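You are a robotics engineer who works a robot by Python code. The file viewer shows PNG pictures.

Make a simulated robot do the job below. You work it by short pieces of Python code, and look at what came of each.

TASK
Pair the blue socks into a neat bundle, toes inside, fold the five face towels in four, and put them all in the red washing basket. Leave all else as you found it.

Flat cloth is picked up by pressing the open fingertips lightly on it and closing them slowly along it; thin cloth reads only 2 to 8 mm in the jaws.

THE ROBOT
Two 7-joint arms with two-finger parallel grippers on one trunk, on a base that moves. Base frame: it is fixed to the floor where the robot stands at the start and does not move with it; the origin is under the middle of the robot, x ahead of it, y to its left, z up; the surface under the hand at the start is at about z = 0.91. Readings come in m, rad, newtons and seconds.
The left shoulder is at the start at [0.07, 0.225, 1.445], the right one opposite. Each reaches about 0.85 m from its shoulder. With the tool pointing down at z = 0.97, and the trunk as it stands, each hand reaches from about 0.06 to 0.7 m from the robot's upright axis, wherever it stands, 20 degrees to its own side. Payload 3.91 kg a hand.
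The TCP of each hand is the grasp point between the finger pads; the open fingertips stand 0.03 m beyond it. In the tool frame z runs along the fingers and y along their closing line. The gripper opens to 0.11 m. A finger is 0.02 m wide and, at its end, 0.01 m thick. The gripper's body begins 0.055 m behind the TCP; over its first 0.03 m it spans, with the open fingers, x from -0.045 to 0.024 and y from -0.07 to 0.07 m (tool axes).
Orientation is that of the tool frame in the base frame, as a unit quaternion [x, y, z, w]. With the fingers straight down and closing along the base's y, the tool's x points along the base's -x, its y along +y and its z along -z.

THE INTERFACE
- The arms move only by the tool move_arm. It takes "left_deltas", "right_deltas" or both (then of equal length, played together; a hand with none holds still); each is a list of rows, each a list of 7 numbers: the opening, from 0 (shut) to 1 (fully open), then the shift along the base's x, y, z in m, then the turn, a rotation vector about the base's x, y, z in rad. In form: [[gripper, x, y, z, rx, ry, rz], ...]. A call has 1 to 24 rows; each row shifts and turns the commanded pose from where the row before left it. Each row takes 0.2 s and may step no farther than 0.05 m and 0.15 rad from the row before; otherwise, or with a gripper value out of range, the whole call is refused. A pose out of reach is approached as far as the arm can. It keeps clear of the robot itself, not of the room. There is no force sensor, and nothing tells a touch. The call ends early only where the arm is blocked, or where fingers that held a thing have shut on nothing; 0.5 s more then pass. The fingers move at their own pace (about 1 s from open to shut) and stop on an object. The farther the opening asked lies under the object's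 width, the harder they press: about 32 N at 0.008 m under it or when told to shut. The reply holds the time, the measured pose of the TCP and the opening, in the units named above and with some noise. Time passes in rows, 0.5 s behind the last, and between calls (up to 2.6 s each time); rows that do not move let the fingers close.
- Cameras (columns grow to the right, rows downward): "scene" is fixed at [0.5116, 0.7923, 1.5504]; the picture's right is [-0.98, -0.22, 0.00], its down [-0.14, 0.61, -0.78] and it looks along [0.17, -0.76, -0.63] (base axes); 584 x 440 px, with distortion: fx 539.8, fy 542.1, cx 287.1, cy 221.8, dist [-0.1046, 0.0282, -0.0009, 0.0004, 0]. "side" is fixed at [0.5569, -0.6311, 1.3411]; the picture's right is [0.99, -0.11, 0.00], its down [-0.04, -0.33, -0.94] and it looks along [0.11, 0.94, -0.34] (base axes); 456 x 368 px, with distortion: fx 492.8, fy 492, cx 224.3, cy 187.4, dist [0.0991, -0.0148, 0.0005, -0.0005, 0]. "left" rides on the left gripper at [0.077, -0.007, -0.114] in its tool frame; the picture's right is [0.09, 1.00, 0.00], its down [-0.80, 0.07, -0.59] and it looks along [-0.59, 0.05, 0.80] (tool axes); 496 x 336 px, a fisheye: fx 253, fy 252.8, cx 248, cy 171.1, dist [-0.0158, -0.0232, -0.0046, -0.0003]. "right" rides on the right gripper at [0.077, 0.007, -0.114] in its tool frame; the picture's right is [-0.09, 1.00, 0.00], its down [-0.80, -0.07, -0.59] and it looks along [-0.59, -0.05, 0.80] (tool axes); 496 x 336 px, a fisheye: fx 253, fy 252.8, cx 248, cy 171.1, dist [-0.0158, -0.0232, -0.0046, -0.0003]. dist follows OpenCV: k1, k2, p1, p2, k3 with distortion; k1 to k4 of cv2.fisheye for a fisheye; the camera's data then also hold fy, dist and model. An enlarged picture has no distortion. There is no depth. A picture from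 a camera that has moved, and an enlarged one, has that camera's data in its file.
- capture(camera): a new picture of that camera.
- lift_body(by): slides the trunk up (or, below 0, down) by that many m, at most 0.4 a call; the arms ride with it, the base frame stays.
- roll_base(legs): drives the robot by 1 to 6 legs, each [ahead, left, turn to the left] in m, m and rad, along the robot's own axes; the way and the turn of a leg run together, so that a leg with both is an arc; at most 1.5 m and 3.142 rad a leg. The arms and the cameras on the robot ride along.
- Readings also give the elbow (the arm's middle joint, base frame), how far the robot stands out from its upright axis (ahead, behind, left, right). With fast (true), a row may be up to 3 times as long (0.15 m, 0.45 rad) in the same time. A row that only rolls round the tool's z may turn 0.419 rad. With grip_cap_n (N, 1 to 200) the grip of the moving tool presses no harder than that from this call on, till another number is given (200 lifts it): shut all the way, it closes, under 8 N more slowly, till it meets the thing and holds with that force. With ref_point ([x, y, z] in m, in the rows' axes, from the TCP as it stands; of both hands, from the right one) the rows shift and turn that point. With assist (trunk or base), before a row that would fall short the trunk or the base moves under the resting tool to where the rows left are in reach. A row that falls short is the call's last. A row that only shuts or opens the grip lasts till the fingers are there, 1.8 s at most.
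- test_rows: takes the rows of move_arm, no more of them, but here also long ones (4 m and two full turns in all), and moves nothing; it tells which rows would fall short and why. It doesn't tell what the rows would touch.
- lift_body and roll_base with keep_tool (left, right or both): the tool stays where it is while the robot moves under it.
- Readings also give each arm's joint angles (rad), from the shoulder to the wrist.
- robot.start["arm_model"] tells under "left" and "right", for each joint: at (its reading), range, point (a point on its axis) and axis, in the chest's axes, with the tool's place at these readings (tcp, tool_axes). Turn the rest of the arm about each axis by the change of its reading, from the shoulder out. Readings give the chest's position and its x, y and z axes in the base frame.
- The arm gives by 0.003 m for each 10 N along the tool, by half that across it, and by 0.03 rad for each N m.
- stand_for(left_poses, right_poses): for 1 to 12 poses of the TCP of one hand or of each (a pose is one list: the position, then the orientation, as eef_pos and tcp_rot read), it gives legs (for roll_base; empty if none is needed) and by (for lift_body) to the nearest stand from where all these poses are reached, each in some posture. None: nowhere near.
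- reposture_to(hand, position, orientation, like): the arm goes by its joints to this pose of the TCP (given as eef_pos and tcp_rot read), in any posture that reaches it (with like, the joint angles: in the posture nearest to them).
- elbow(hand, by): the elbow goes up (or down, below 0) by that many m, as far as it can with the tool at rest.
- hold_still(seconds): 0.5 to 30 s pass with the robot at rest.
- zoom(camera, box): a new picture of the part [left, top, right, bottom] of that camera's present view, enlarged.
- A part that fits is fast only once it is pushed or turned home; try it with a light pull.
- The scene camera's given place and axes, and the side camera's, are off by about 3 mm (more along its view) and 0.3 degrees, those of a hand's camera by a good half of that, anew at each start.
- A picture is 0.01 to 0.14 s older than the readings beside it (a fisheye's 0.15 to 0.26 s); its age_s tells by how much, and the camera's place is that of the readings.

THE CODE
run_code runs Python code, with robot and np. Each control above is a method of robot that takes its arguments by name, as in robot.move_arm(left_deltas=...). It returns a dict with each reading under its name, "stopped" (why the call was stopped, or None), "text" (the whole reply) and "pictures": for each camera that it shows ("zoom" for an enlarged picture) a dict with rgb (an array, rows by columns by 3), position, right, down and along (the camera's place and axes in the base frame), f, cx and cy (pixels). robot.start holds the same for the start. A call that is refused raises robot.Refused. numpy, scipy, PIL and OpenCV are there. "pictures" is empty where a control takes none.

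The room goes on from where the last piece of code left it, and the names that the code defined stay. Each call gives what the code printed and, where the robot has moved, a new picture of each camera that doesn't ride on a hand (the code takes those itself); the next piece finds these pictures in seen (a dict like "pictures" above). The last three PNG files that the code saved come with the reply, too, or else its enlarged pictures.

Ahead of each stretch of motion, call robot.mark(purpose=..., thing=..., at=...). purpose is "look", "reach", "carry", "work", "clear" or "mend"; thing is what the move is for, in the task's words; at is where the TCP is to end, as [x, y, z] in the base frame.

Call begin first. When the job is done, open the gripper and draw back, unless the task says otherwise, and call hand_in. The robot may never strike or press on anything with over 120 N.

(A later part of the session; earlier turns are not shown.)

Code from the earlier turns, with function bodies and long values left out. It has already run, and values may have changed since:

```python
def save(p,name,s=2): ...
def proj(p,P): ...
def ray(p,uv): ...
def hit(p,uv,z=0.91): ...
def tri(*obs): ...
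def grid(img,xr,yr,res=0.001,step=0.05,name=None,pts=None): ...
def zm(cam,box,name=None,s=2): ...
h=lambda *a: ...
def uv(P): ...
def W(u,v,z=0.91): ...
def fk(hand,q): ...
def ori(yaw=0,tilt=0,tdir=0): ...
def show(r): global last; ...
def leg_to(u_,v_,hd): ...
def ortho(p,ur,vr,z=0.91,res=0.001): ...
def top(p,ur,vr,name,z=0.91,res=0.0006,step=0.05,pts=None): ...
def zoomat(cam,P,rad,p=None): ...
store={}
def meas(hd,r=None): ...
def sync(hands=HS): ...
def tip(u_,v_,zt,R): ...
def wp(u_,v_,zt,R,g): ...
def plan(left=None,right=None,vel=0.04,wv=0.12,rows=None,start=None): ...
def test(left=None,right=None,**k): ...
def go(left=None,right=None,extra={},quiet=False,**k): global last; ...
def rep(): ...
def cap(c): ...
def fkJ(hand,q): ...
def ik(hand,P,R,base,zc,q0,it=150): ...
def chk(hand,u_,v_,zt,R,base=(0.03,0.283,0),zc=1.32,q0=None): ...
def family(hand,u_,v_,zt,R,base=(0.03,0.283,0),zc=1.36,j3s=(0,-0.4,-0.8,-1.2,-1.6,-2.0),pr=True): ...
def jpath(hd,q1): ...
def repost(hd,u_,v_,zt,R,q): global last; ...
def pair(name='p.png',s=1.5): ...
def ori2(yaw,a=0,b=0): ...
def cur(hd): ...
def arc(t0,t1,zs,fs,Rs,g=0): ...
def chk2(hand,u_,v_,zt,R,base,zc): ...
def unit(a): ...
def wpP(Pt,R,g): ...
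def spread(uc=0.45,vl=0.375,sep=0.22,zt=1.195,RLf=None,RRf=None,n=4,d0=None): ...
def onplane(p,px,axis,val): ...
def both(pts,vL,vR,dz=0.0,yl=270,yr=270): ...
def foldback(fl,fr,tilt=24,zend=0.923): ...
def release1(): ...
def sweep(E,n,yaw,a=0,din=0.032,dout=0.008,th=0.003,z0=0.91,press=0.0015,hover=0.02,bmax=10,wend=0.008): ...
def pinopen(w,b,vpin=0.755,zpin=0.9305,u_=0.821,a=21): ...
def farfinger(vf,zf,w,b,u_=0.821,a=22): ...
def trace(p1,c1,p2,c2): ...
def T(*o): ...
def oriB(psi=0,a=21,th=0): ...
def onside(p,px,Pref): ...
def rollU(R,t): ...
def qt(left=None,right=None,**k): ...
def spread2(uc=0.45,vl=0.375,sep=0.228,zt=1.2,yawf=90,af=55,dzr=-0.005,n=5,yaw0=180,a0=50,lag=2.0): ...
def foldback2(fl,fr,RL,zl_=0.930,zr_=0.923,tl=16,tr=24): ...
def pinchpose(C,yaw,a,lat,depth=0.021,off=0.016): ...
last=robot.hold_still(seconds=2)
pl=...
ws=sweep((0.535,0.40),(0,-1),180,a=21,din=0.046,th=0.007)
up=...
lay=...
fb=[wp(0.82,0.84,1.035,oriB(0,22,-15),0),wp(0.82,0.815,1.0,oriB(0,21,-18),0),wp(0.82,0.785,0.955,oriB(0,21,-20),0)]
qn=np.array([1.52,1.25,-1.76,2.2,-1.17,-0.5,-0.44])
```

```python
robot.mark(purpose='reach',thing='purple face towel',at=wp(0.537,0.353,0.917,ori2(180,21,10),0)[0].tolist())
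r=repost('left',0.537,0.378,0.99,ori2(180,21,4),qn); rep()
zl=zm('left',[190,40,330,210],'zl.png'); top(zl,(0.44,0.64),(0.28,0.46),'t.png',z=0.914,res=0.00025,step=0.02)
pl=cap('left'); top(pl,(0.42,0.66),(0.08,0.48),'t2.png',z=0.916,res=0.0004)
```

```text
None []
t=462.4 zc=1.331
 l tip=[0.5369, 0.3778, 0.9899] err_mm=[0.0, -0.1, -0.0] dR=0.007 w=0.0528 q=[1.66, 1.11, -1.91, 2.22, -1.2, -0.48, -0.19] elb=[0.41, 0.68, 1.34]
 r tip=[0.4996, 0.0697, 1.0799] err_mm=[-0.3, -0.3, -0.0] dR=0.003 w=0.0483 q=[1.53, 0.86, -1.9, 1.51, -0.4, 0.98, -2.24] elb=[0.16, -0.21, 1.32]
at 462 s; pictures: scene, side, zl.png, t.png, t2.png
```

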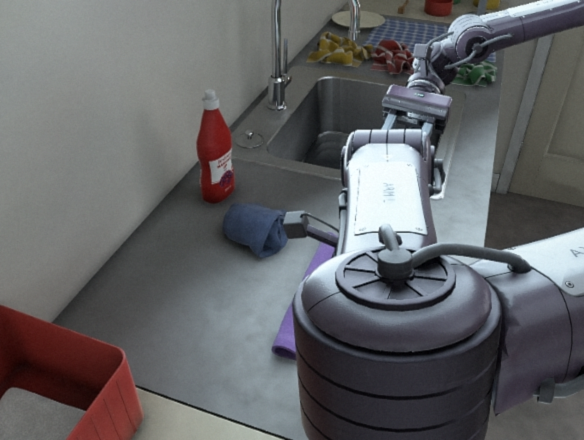

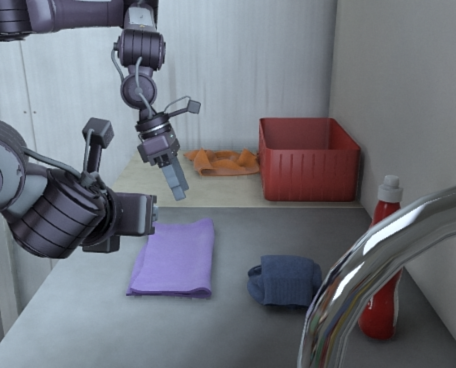

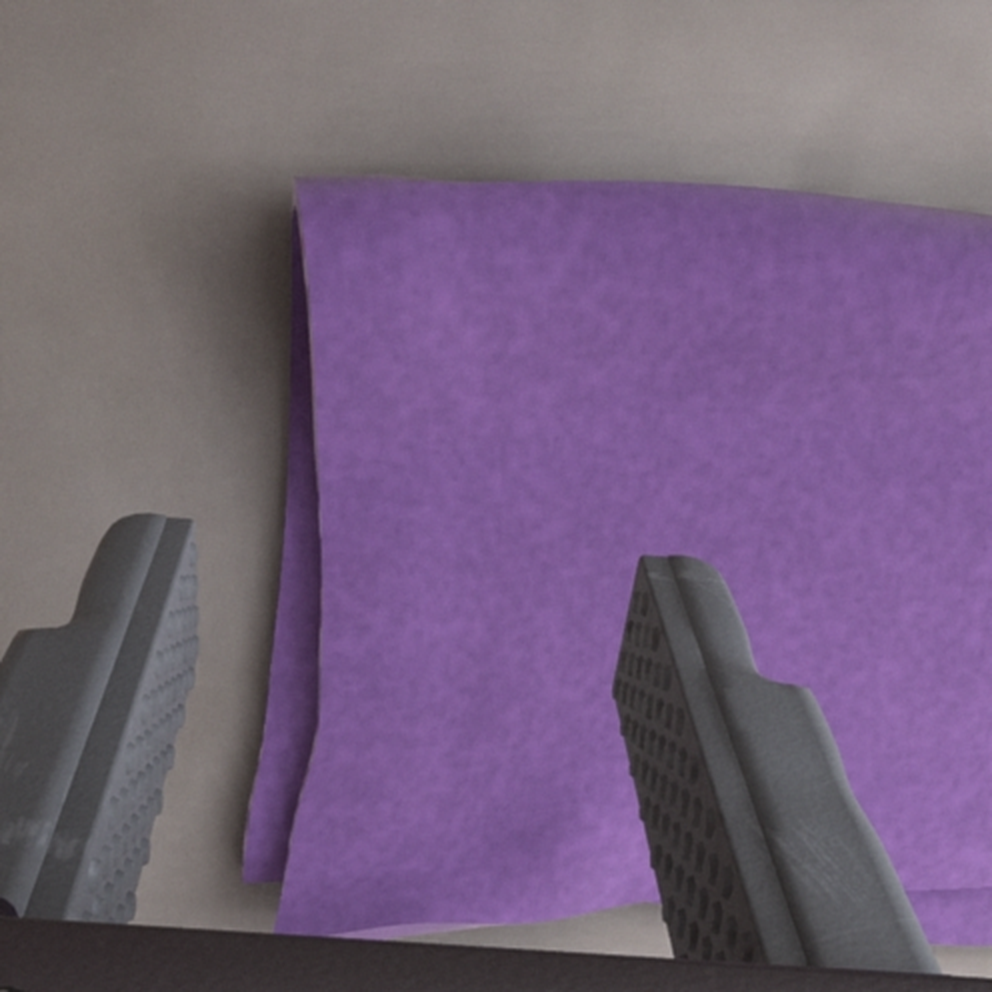

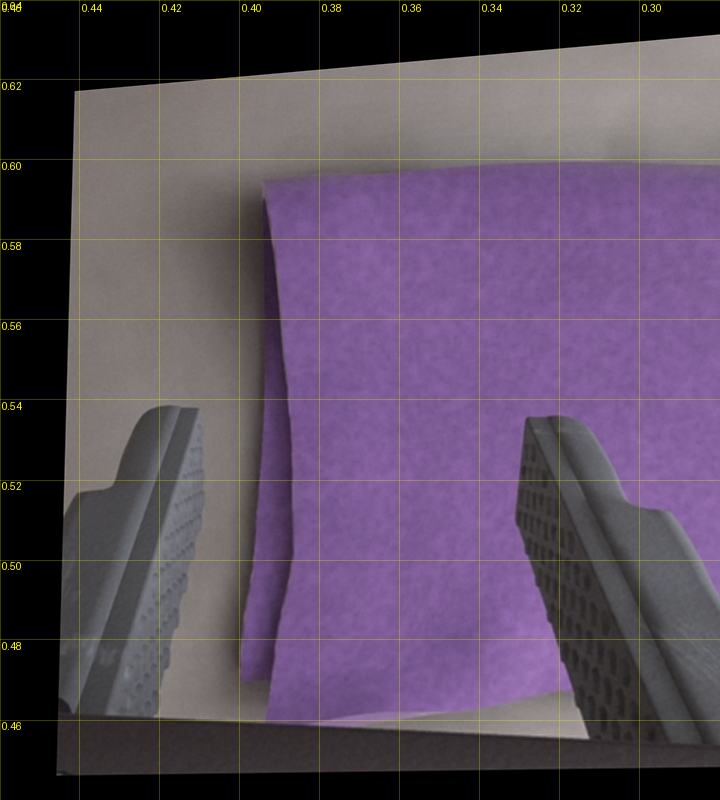

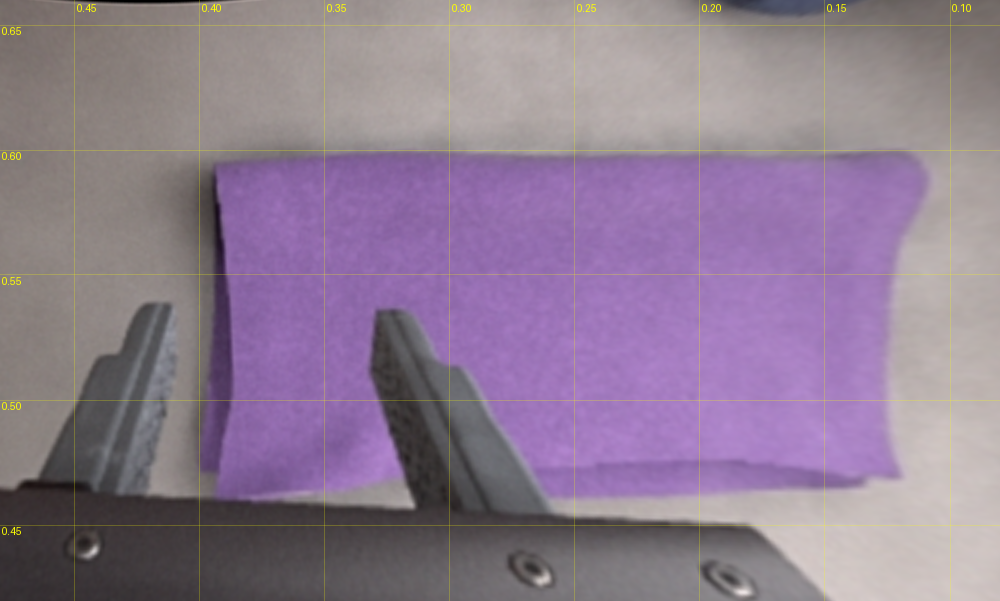

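```python
ws=sweep((0.536,0.394),(0,-1),180,a=21,din=0.046,th=0.007)
assert 'every row' in qt(left=ws)
go(left=ws+[ws[-1]],rows=[2,2,3,4,1])
w=last['left_gripper_width']; assert 0.0055<w<0.018,w
c=cur('left')
up=[wp(c[0]+0.002,c[1]-0.012,0.99,ori2(180,21,4),0),wp(0.555,0.325,1.11,oriB(0,21,0),0),wp(0.60,0.37,1.235,oriB(0,21,0),0),wp(0.66,0.46,1.305,oriB(0,21,0),0)]
t=test(left=up,rows=[3,4,5,5])
if 'every row' in t['text']:
    robot.mark(purpose='carry',thing='purple face towel',at=up[-1][0].tolist())
    go(left=up,rows=[3,4,5,5])
    last=robot.hold_still(seconds=2)
    zs=zm('scene',[60,60,330,345],'zs.png'); zd=zm('side',[150,0,330,170],'zd.png'); zl=zm('left',[150,50,310,210],'zl.png')
```

```text
t=465.1 zc=1.331
 l tip=[0.5361, 0.3514, 0.9196] err_mm=[-0.1, -0.4, 2.2] dR=0.010 w=0.0087 q=[1.49, 1.09, -2.0, 2.11, -0.82, -0.58, -0.42] elb=[0.42, 0.67, 1.31]
 r tip=[0.4995, 0.0698, 1.08] err_mm=[-0.5, -0.2, 0.1] dR=0.003 w=0.0483 q=[1.53, 0.86, -1.9, 1.51, -0.4, 0.98, -2.24] elb=[0.16, -0.21, 1.32]
N 17 every row is in reach
t=469.0 zc=1.331
 l tip=[0.6603, 0.4607, 1.3049] err_mm=[0.3, 0.6, -0.1] dR=0.003 w=0.0078 q=[2.75, 0.85, -2.38, 1.68, -1.47, 0.39, -0.62] elb=[0.34, 0.66, 1.52]
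 r tip=[0.4998, 0.07, 1.0799] err_mm=[-0.1, 0.0, -0.0] dR=0.003 w=0.0483 q=[1.53, 0.86, -1.9, 1.51, -0.4, 0.98, -2.24] elb=[0.16, -0.21, 1.32]
at 472 s; pictures: scene, side, zs.png, zd.png, zl.png
```

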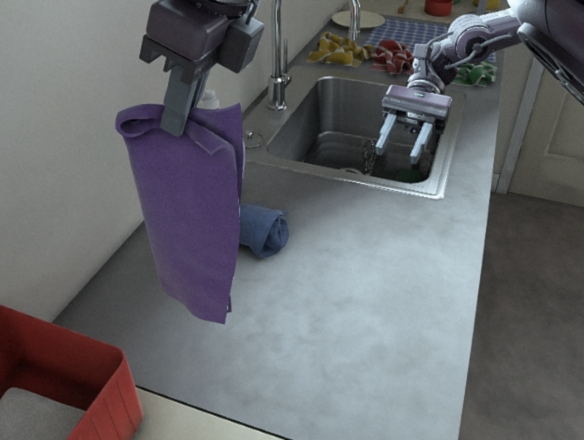

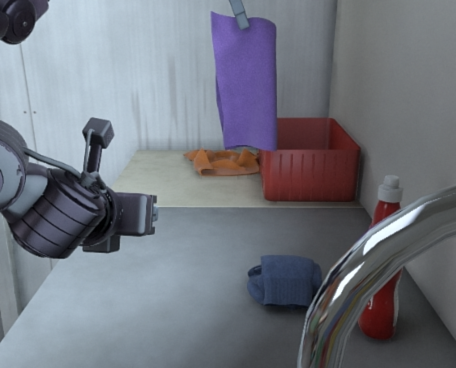

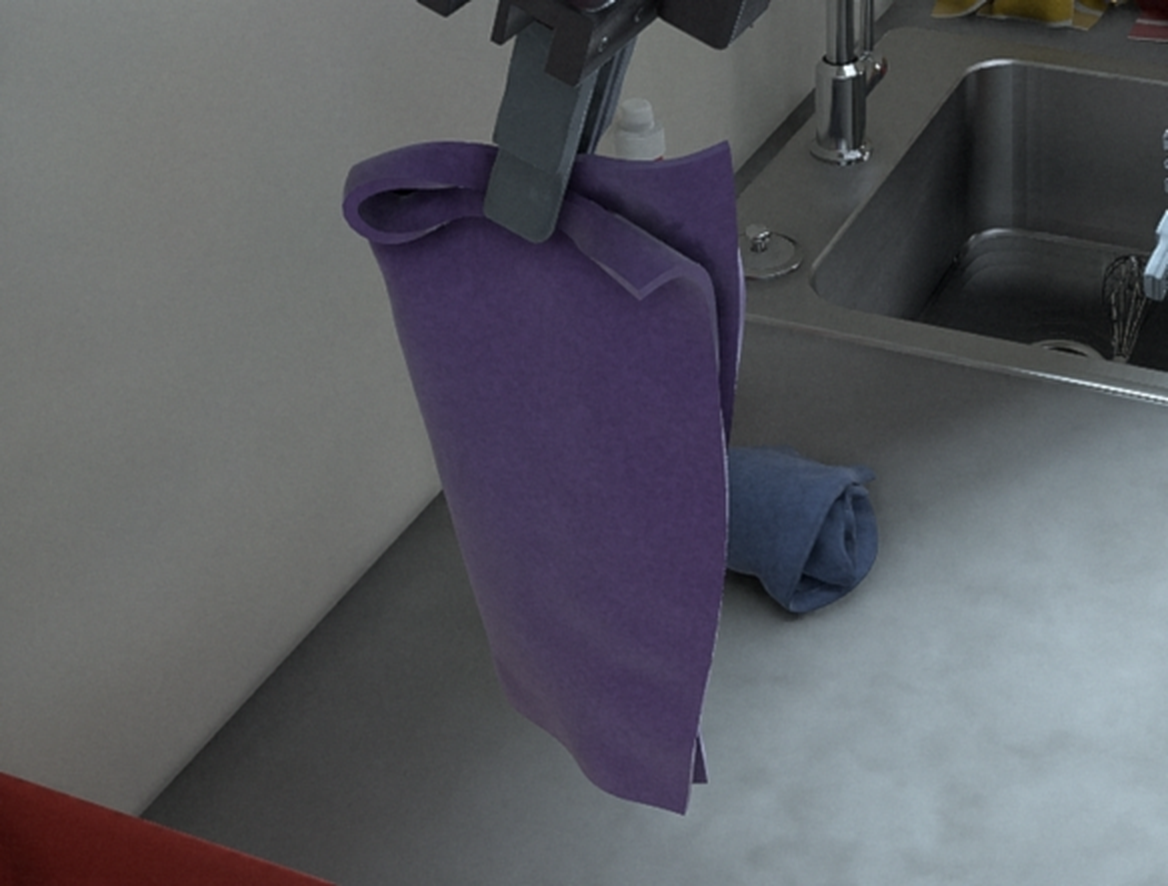

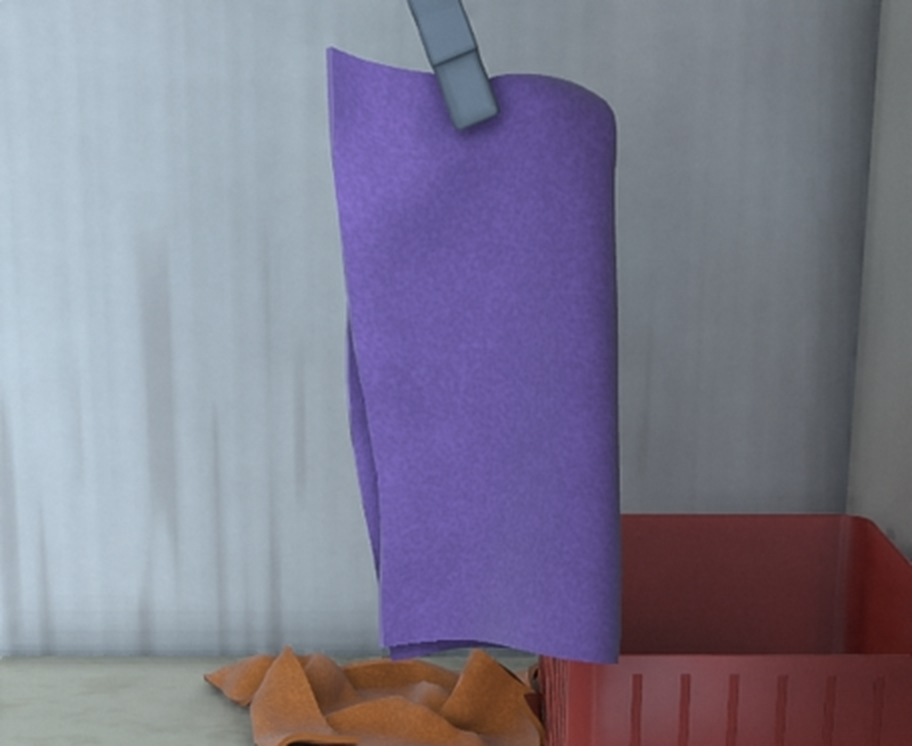

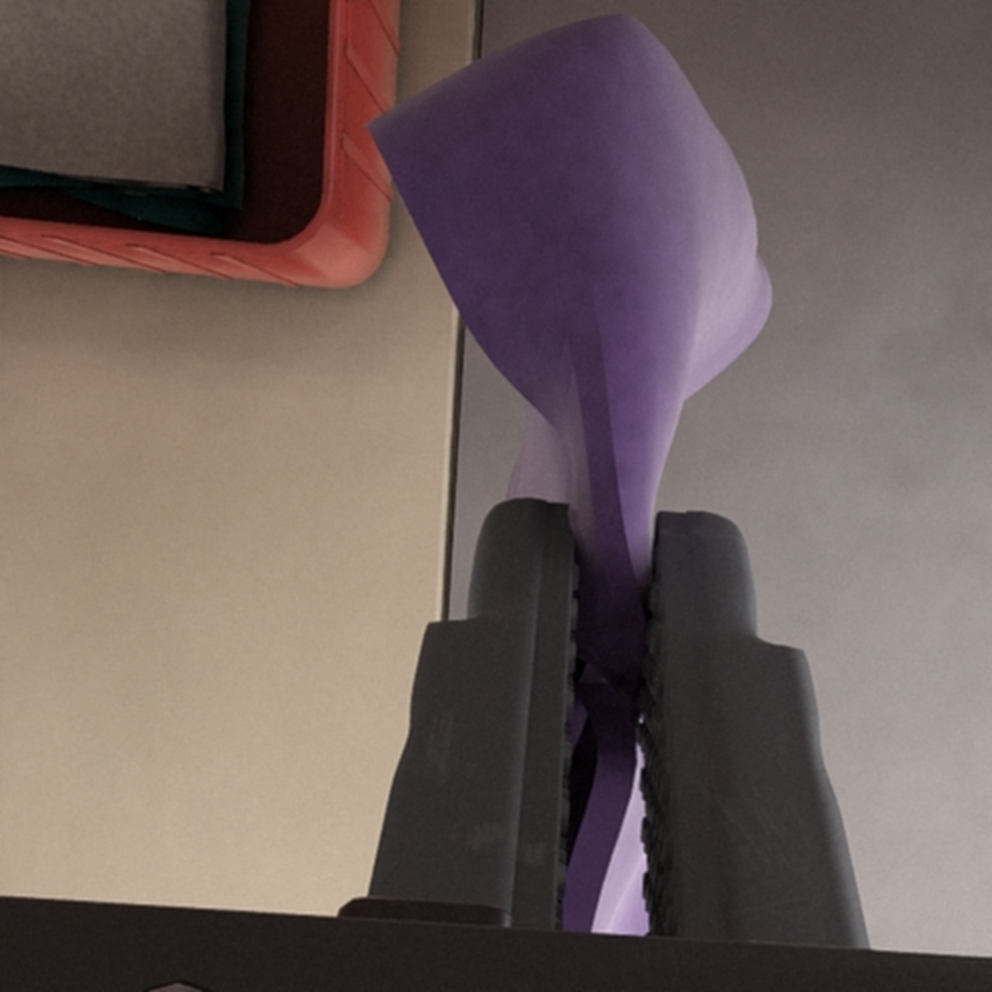

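```python
print('bot open'); T((zs,h(707,783)),(zd,h(384,645))); T((zs,h(686,813)),(zd,h(392,660)))
print('bot crease'); T((zs,h(512,705)),(zd,h(617,661))); T((zl,h(770,295)),(zd,h(617,661)))
print('top'); T((zs,h(727,142)),(zd,h(330,47))); T((zs,h(345,205)),(zl,h(369,125)))
```

```text
bot open
[0.6186 0.4675 1.0652] [1.6 1.6]
[0.6232 0.4767 1.0554] [0.8 0.8]
bot crease
[0.7235 0.4481 1.0588] [8.9 8.9]
[0.7184 0.4133 1.0723] [9.2 9.2]
top
[0.5958 0.4607 1.3381] [1. 1.]
[0.7059 0.4904 1.312 ] [1.5 1.5]
at 472 s; pictures: none, as the robot has not moved
```

```python
lay=[wp(0.735,0.545,1.318,oriB(7,26,0),0),wp(0.795,0.665,1.295,oriB(15,29,-2),0),wp(0.809,0.747,1.23,oriB(18,25,-5),0),wp(0.812,0.763,1.182,oriB(18,23,-6),0),wp(0.815,0.80,1.143,oriB(15,23,-9),0),wp(0.819,0.856,1.086,oriB(10,23,-13),0)]
rows=[4,5,4,3,3,3]
a1=qt(left=lay,rows=rows); print(a1[:200])
if 'every row' in a1:
    robot.mark(purpose='carry',thing='purple face towel',at=lay[-1][0].tolist())
    go(left=lay,rows=rows)
    pl=cap('left'); save(pl,'l.png'); top(pl,(0.70,0.95),(0.56,0.94),'t.png',z=0.94,res=0.0004); zl=zm('left',[240,30,420,210],'zl.png')
```

```text
left hand would fall short: row 22 (row 22: joint 3 at its end (1 is at the shoulder); short by 0.01 m and 0.017 rad; another posture of the arm reaches the last pose; with assist the robot looks for
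at 474 s; pictures: scene, side
```

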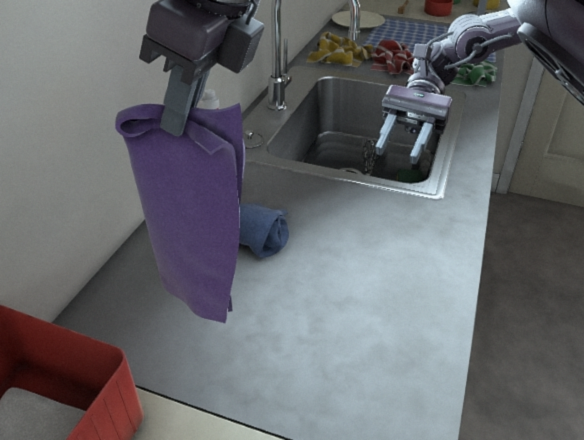

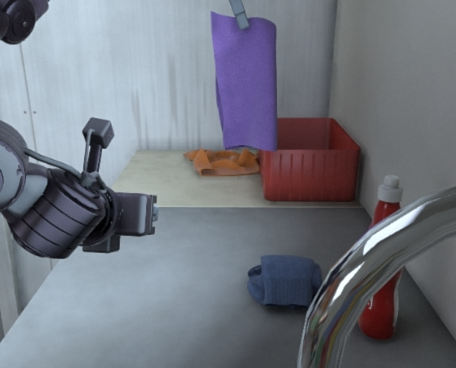

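```python
for a_,th in ((25,-14),(26,-15),(27,-17)):
    lay[-2]=wp(0.815,0.80,1.143,oriB(15,(23+a_)/2,-10),0); lay[-1]=wp(0.818,0.854,1.083,oriB(10,a_,th),0)
    a1=qt(left=lay,rows=rows); print(a_,th,a1[:120])
    if 'every row' in a1: break
else: raise SystemExit
robot.mark(purpose='carry',thing='purple face towel',at=lay[-1][0].tolist())
go(left=lay,rows=rows)
pl=cap('left'); save(pl,'l.png'); top(pl,(0.70,0.95),(0.56,0.94),'t.png',z=0.94,res=0.0004); zl=zm('left',[240,30,420,210],'zl.png')
```

```text
25 -14 every row is in reach
t=478.8 zc=1.330
 l tip=[0.8207, 0.8561, 1.0825] err_mm=[2.7, 2.0, -0.5] dR=0.001 w=0.0078 q=[1.69, 0.9, -2.3, 0.25, -0.96, 0.4, -1.49] elb=[0.45, 0.63, 1.34]
 r tip=[0.4997, 0.0704, 1.0801] err_mm=[-0.3, 0.4, 0.2] dR=0.003 w=0.0483 q=[1.53, 0.86, -1.9, 1.52, -0.4, 0.98, -2.24] elb=[0.15, -0.21, 1.32]
at 480 s; pictures: scene, side, l.png, t.png, zl.png
```

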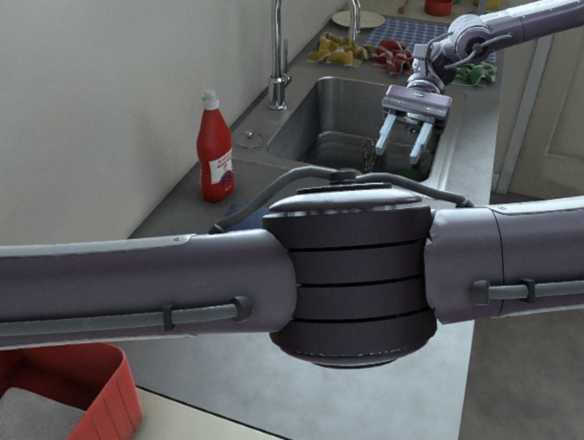

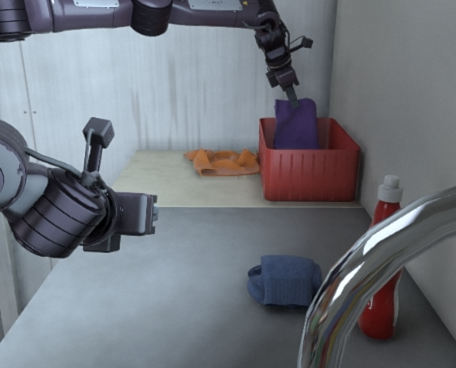

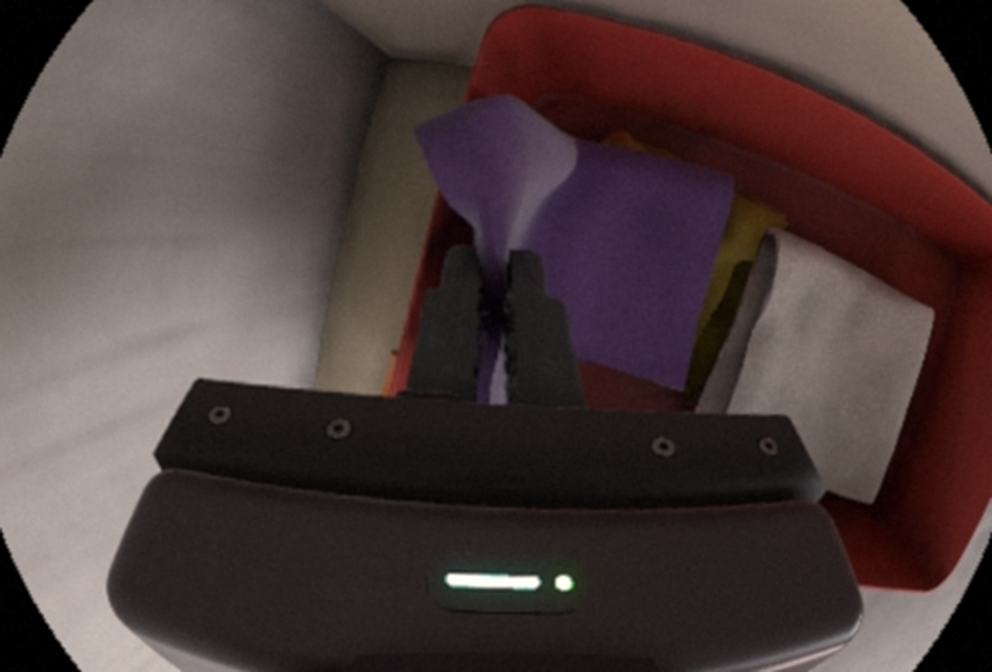

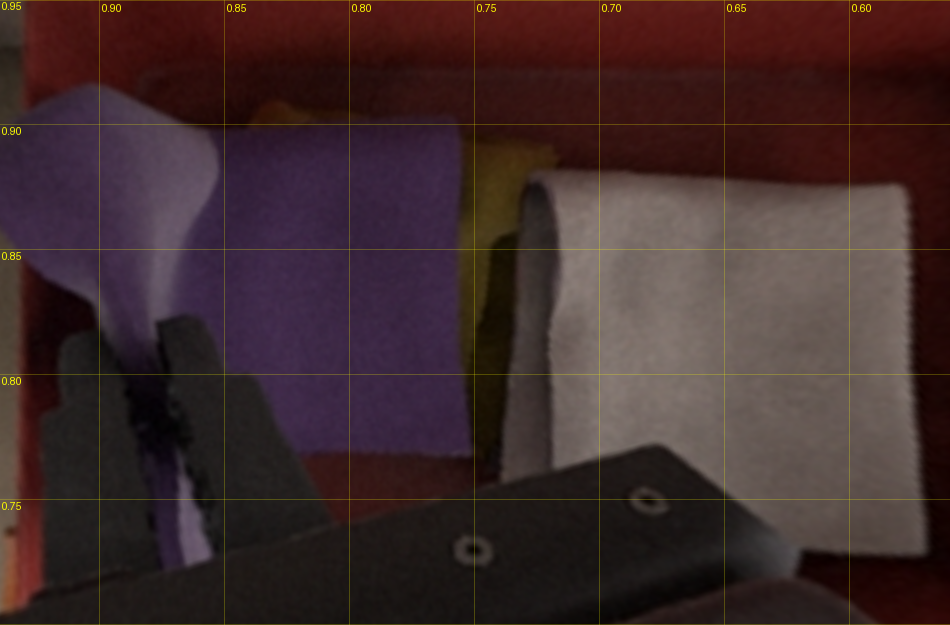

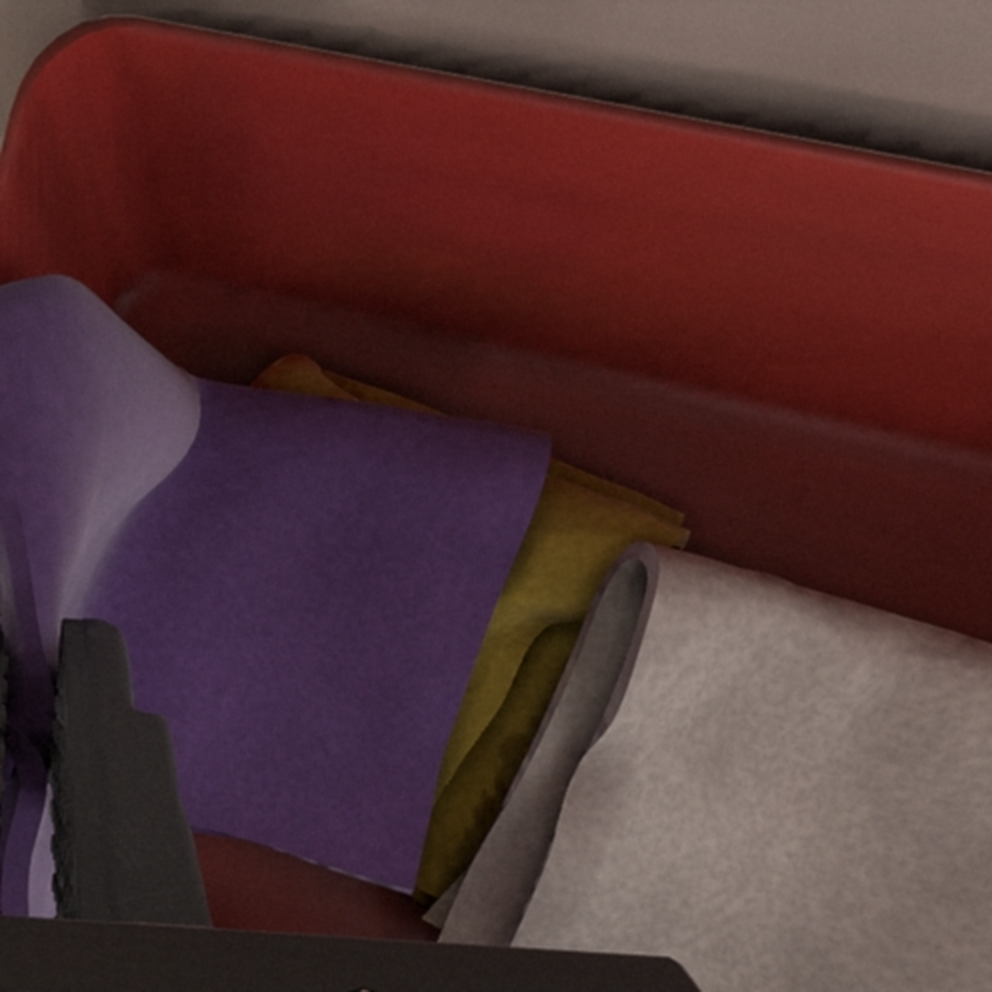

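```python
fb=[wp(0.829,0.846,1.043,oriB(5,24,-16),0),wp(0.837,0.82,1.002,oriB(2,23,-19),0),wp(0.839,0.782,0.959,oriB(0,22,-20),0)]
t=test(left=fb,rows=[2,3,4])
if 'every row' in t['text']:
    robot.mark(purpose='work',thing='purple face towel',at=fb[-1][0].tolist())
    go(left=fb,rows=[2,3,4])
    pl=cap('left'); save(pl,'l.png'); zl=zm('left',[100,30,330,230],'zl.png')
```

```text
N 9 every row is in reach
t=482.0 zc=1.330
 l tip=[0.8417, 0.7834, 0.9576] err_mm=[2.8, 1.4, -1.3] dR=0.006 w=0.0078 q=[1.42, 0.77, -2.3, 0.3, -0.75, 0.33, -1.35] elb=[0.46, 0.6, 1.28]
 r tip=[0.5001, 0.0705, 1.0799] err_mm=[0.1, 0.5, -0.0] dR=0.003 w=0.0483 q=[1.54, 0.86, -1.9, 1.52, -0.4, 0.98, -2.24] elb=[0.15, -0.21, 1.32]
at 482 s; pictures: scene, side, l.png, zl.png
```

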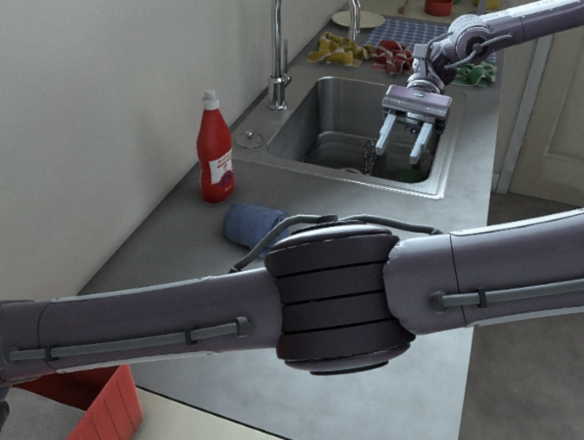

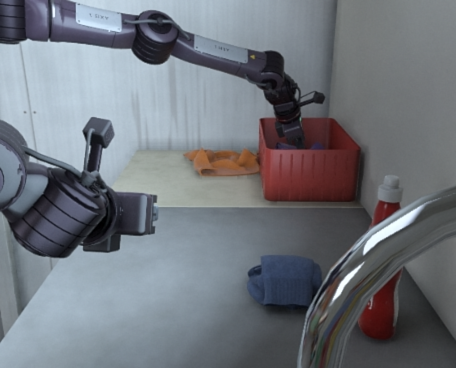

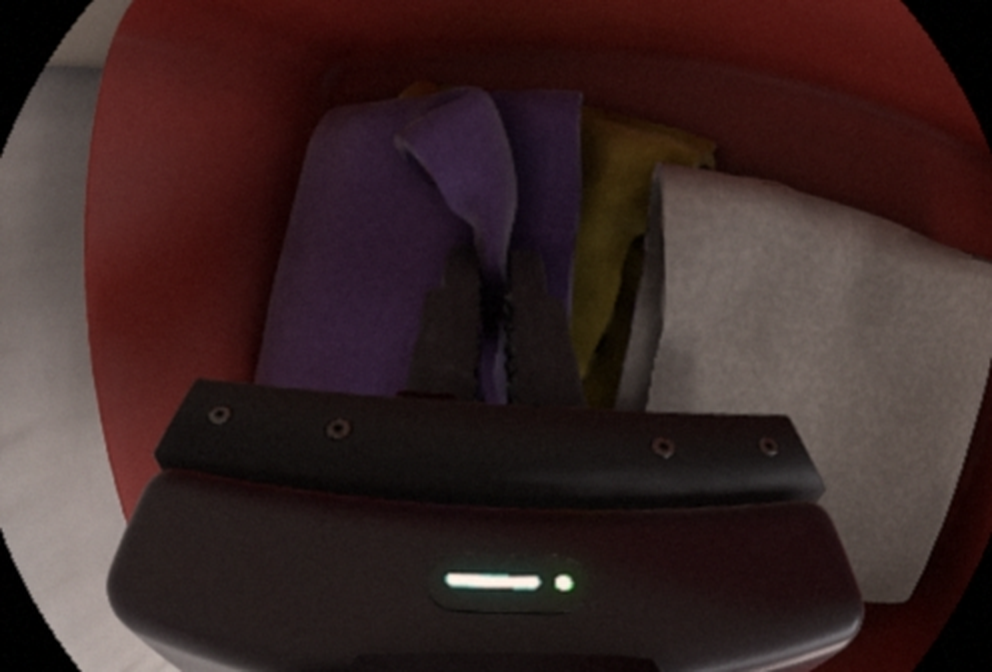

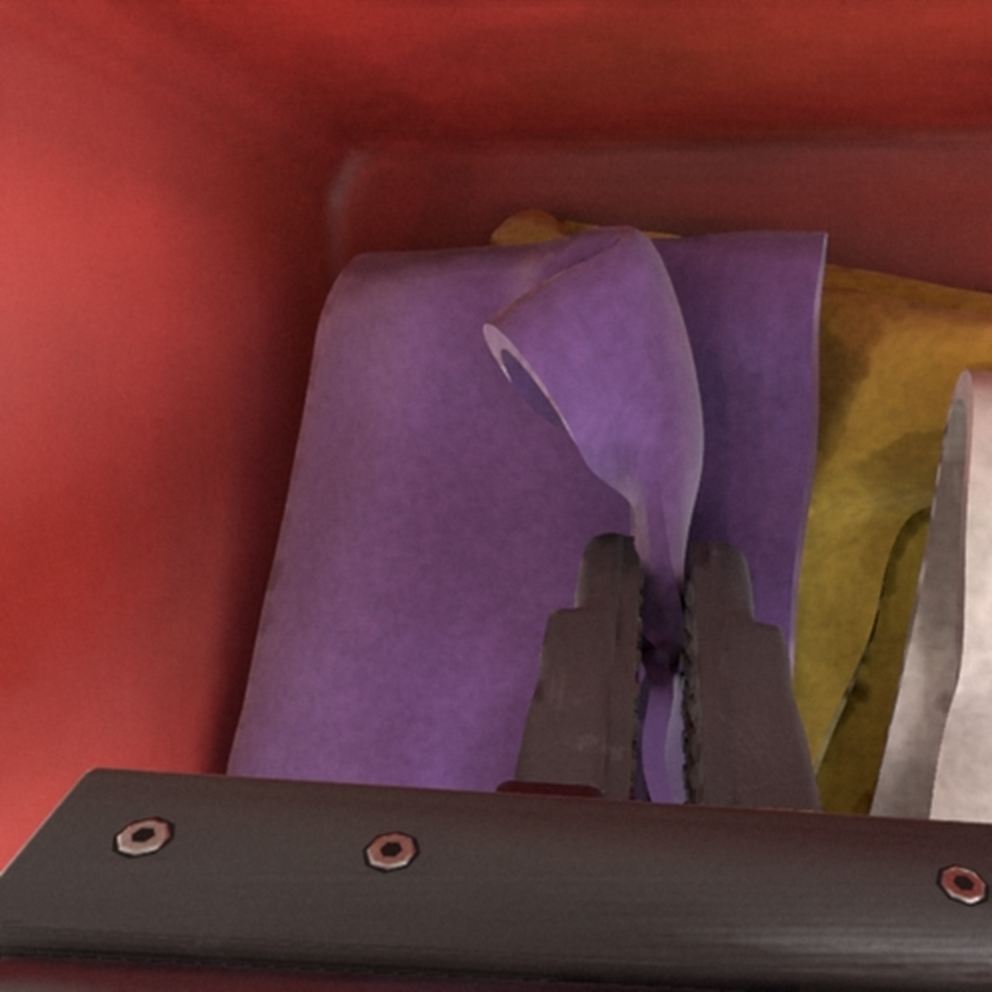

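```python
rl=[wp(0.838,0.773,0.966,oriB(0,22,-18),0.034),wp(0.830,0.755,0.992,oriB(0,22,-15),0.046),wp(0.81,0.75,1.05,oriB(0,21,-8),0.048),wp(0.785,0.74,1.10,oriB(0,21,-4),0.046)]
t=test(left=rl,rows=[3,2,2,2])
if 'every row' in t['text']:
    robot.mark(purpose='clear',thing='purple face towel',at=rl[-1][0].tolist())
    go(left=rl,rows=[3,2,2,2])
    pl=cap('left'); save(pl,'l.png'); zl=zm('left',[110,10,310,210],'zl.png'); top(pl,(0.70,0.95),(0.54,0.92),'t.png',z=0.955,res=0.0004)
```

```text
N 9 every row is in reach
t=485.1 zc=1.330
 l tip=[0.7844, 0.7406, 1.1003] err_mm=[-0.5, 0.6, 0.4] dR=0.004 w=0.0456 q=[2.02, 1.19, -2.14, 0.92, -1.19, 0.12, -1.49] elb=[0.39, 0.7, 1.38]
 r tip=[0.4999, 0.0705, 1.0799] err_mm=[0.0, 0.5, -0.0] dR=0.003 w=0.0483 q=[1.54, 0.86, -1.9, 1.52, -0.4, 0.98, -2.24] elb=[0.15, -0.21, 1.32]
at 485 s; pictures: scene, side, l.png, zl.png, t.png
```

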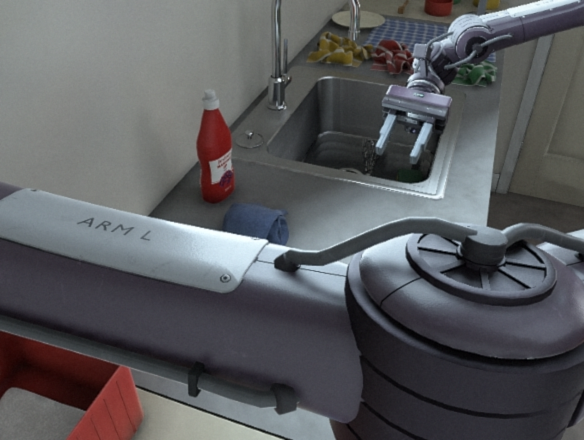

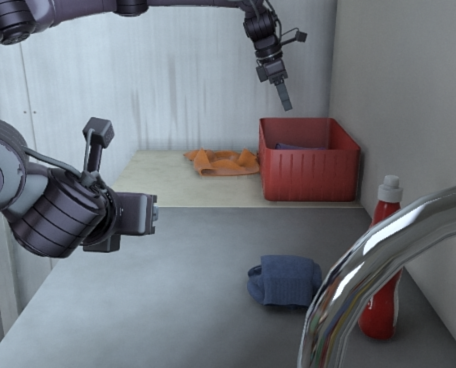

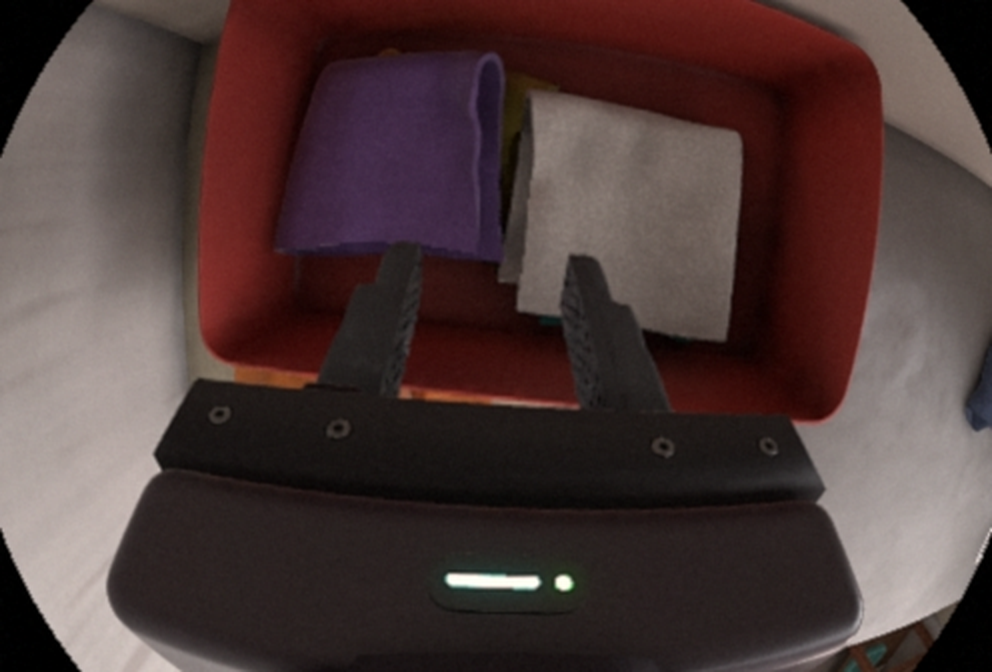

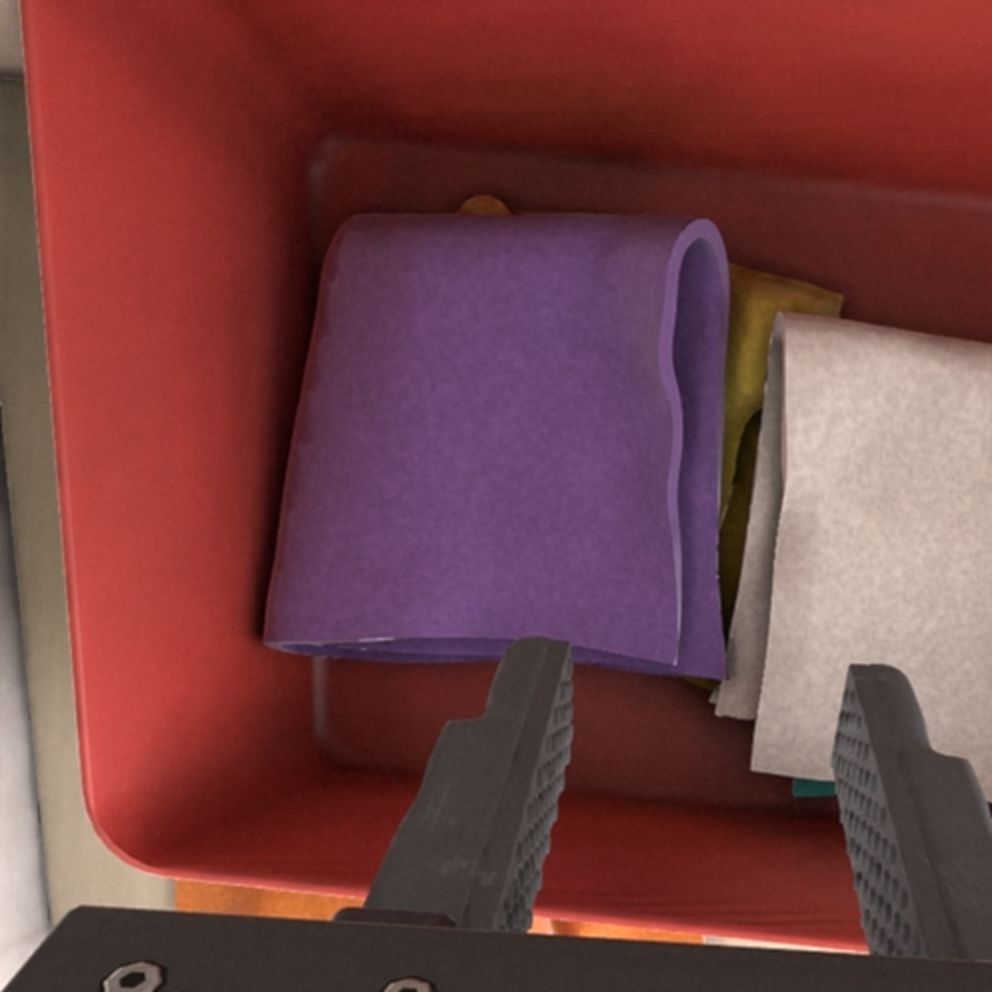

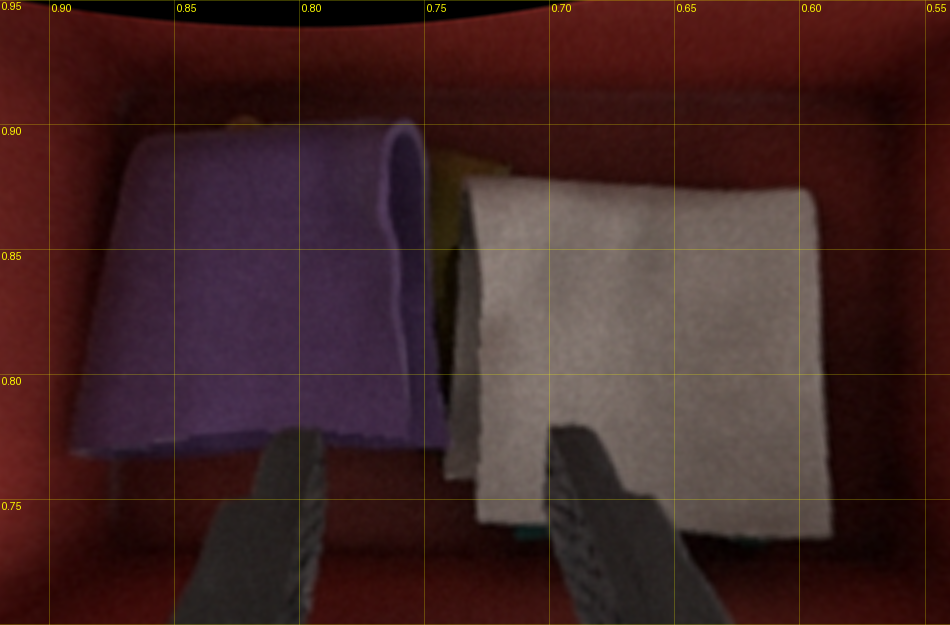

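```python
zd=zm('side',[175,135,265,190],'zd.png'); zr=zm('right',[230,0,310,50],'zr.png')
top(store['or2L'],(0.46,0.76),(0.70,1.02),'t.png',z=0.915,res=0.0003)
```

```text
at 485 s; pictures: zd.png, zr.png, t.png
```

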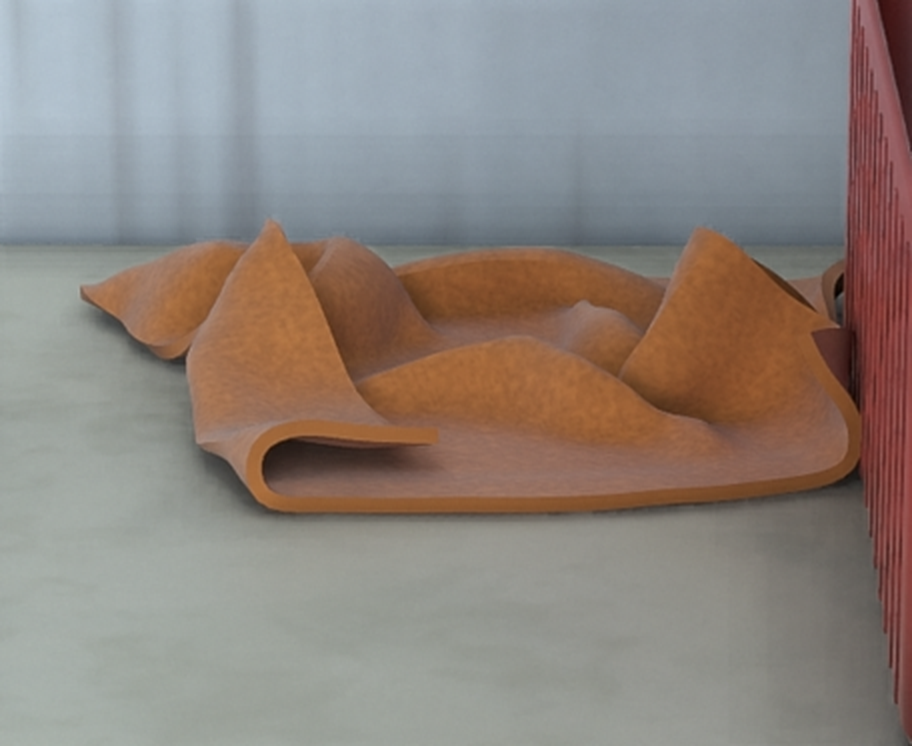

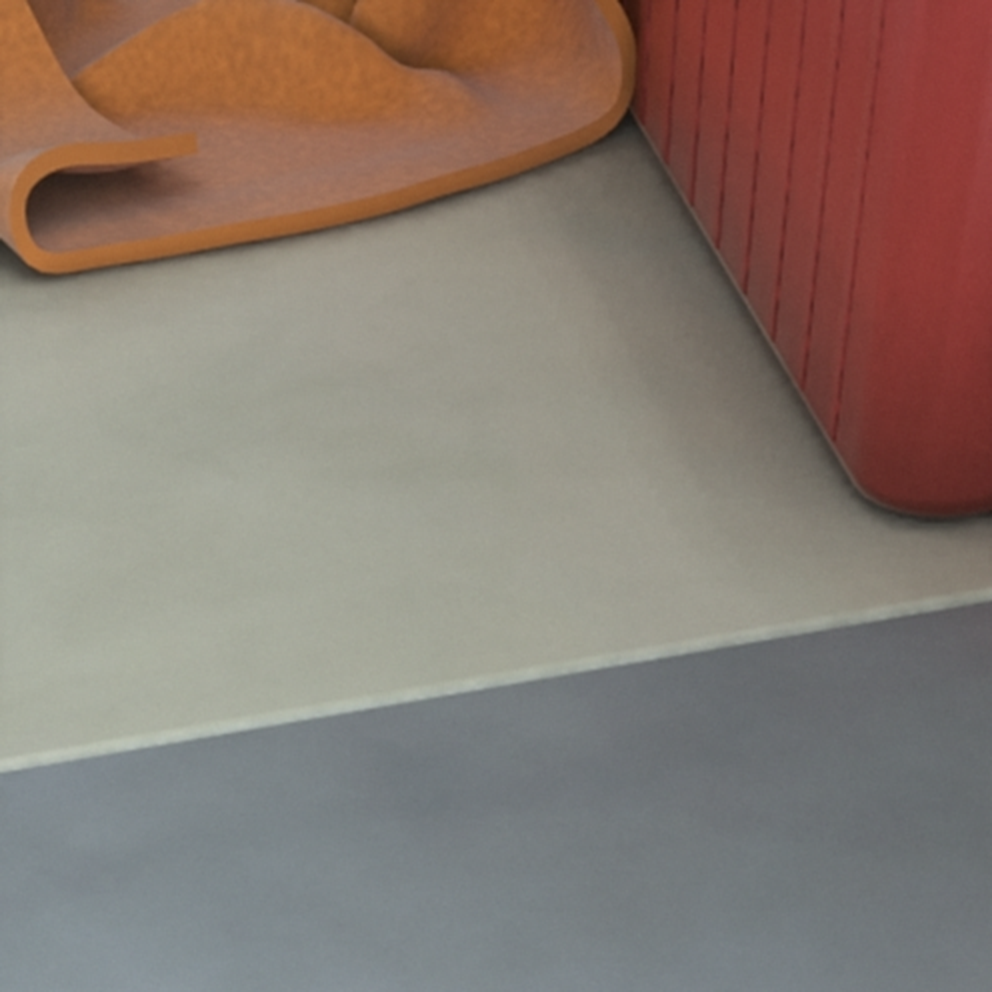

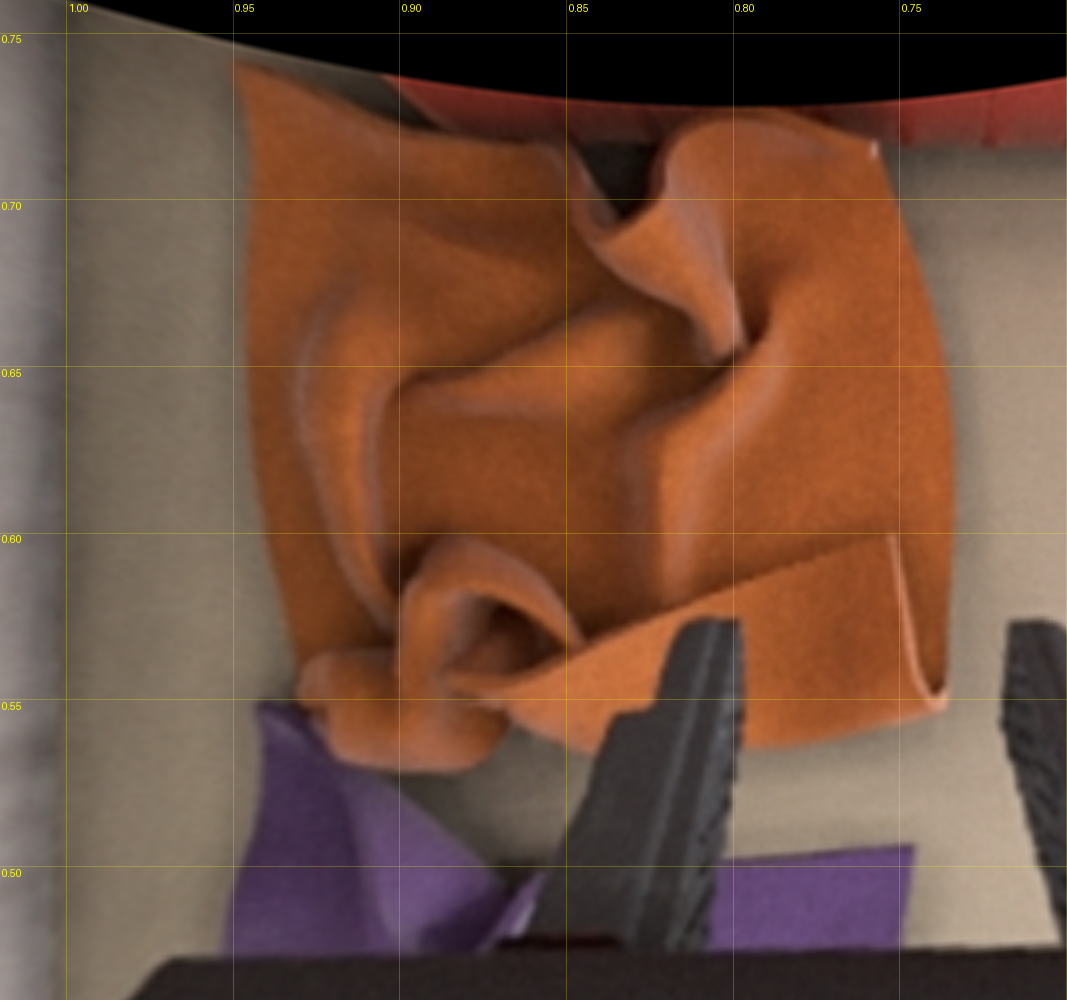

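```python
ap1=[wp(0.68,0.78,1.085,ori2(180,22,-6),0.046),wp(0.58,0.84,1.05,ori2(180,20,-8),0.046),wp(0.525,0.885,1.005,ori2(180,14,-8),0.046)]
t=test(left=ap1,rows=[3,3,3])
if 'every row' in t['text']:
    robot.mark(purpose='reach',thing='orange face towel',at=wp(0.51,0.91,0.915,ori2(180,10,0),0)[0].tolist())
    go(left=ap1,rows=[3,3,3])
    pl=cap('left'); save(pl,'l.png'); zl=zm('left',[130,70,290,230],'zl.png'); zd=zm('side',[175,135,265,190])
```

```text
N 9 every row is in reach
t=487.8 zc=1.332
 l tip=[0.5244, 0.8851, 1.0049] err_mm=[-0.5, 0.2, -0.1] dR=0.004 w=0.0456 q=[1.71, 2.02, -1.76, 1.49, -1.23, -0.14, -1.76] elb=[0.17, 0.78, 1.31]
 r tip=[0.4998, 0.0708, 1.08] err_mm=[-0.1, 0.8, 0.1] dR=0.003 w=0.0483 q=[1.53, 0.85, -1.9, 1.5, -0.39, 0.99, -2.24] elb=[0.16, -0.21, 1.32]
at 488 s; pictures: scene, side, l.png, zl.png
```

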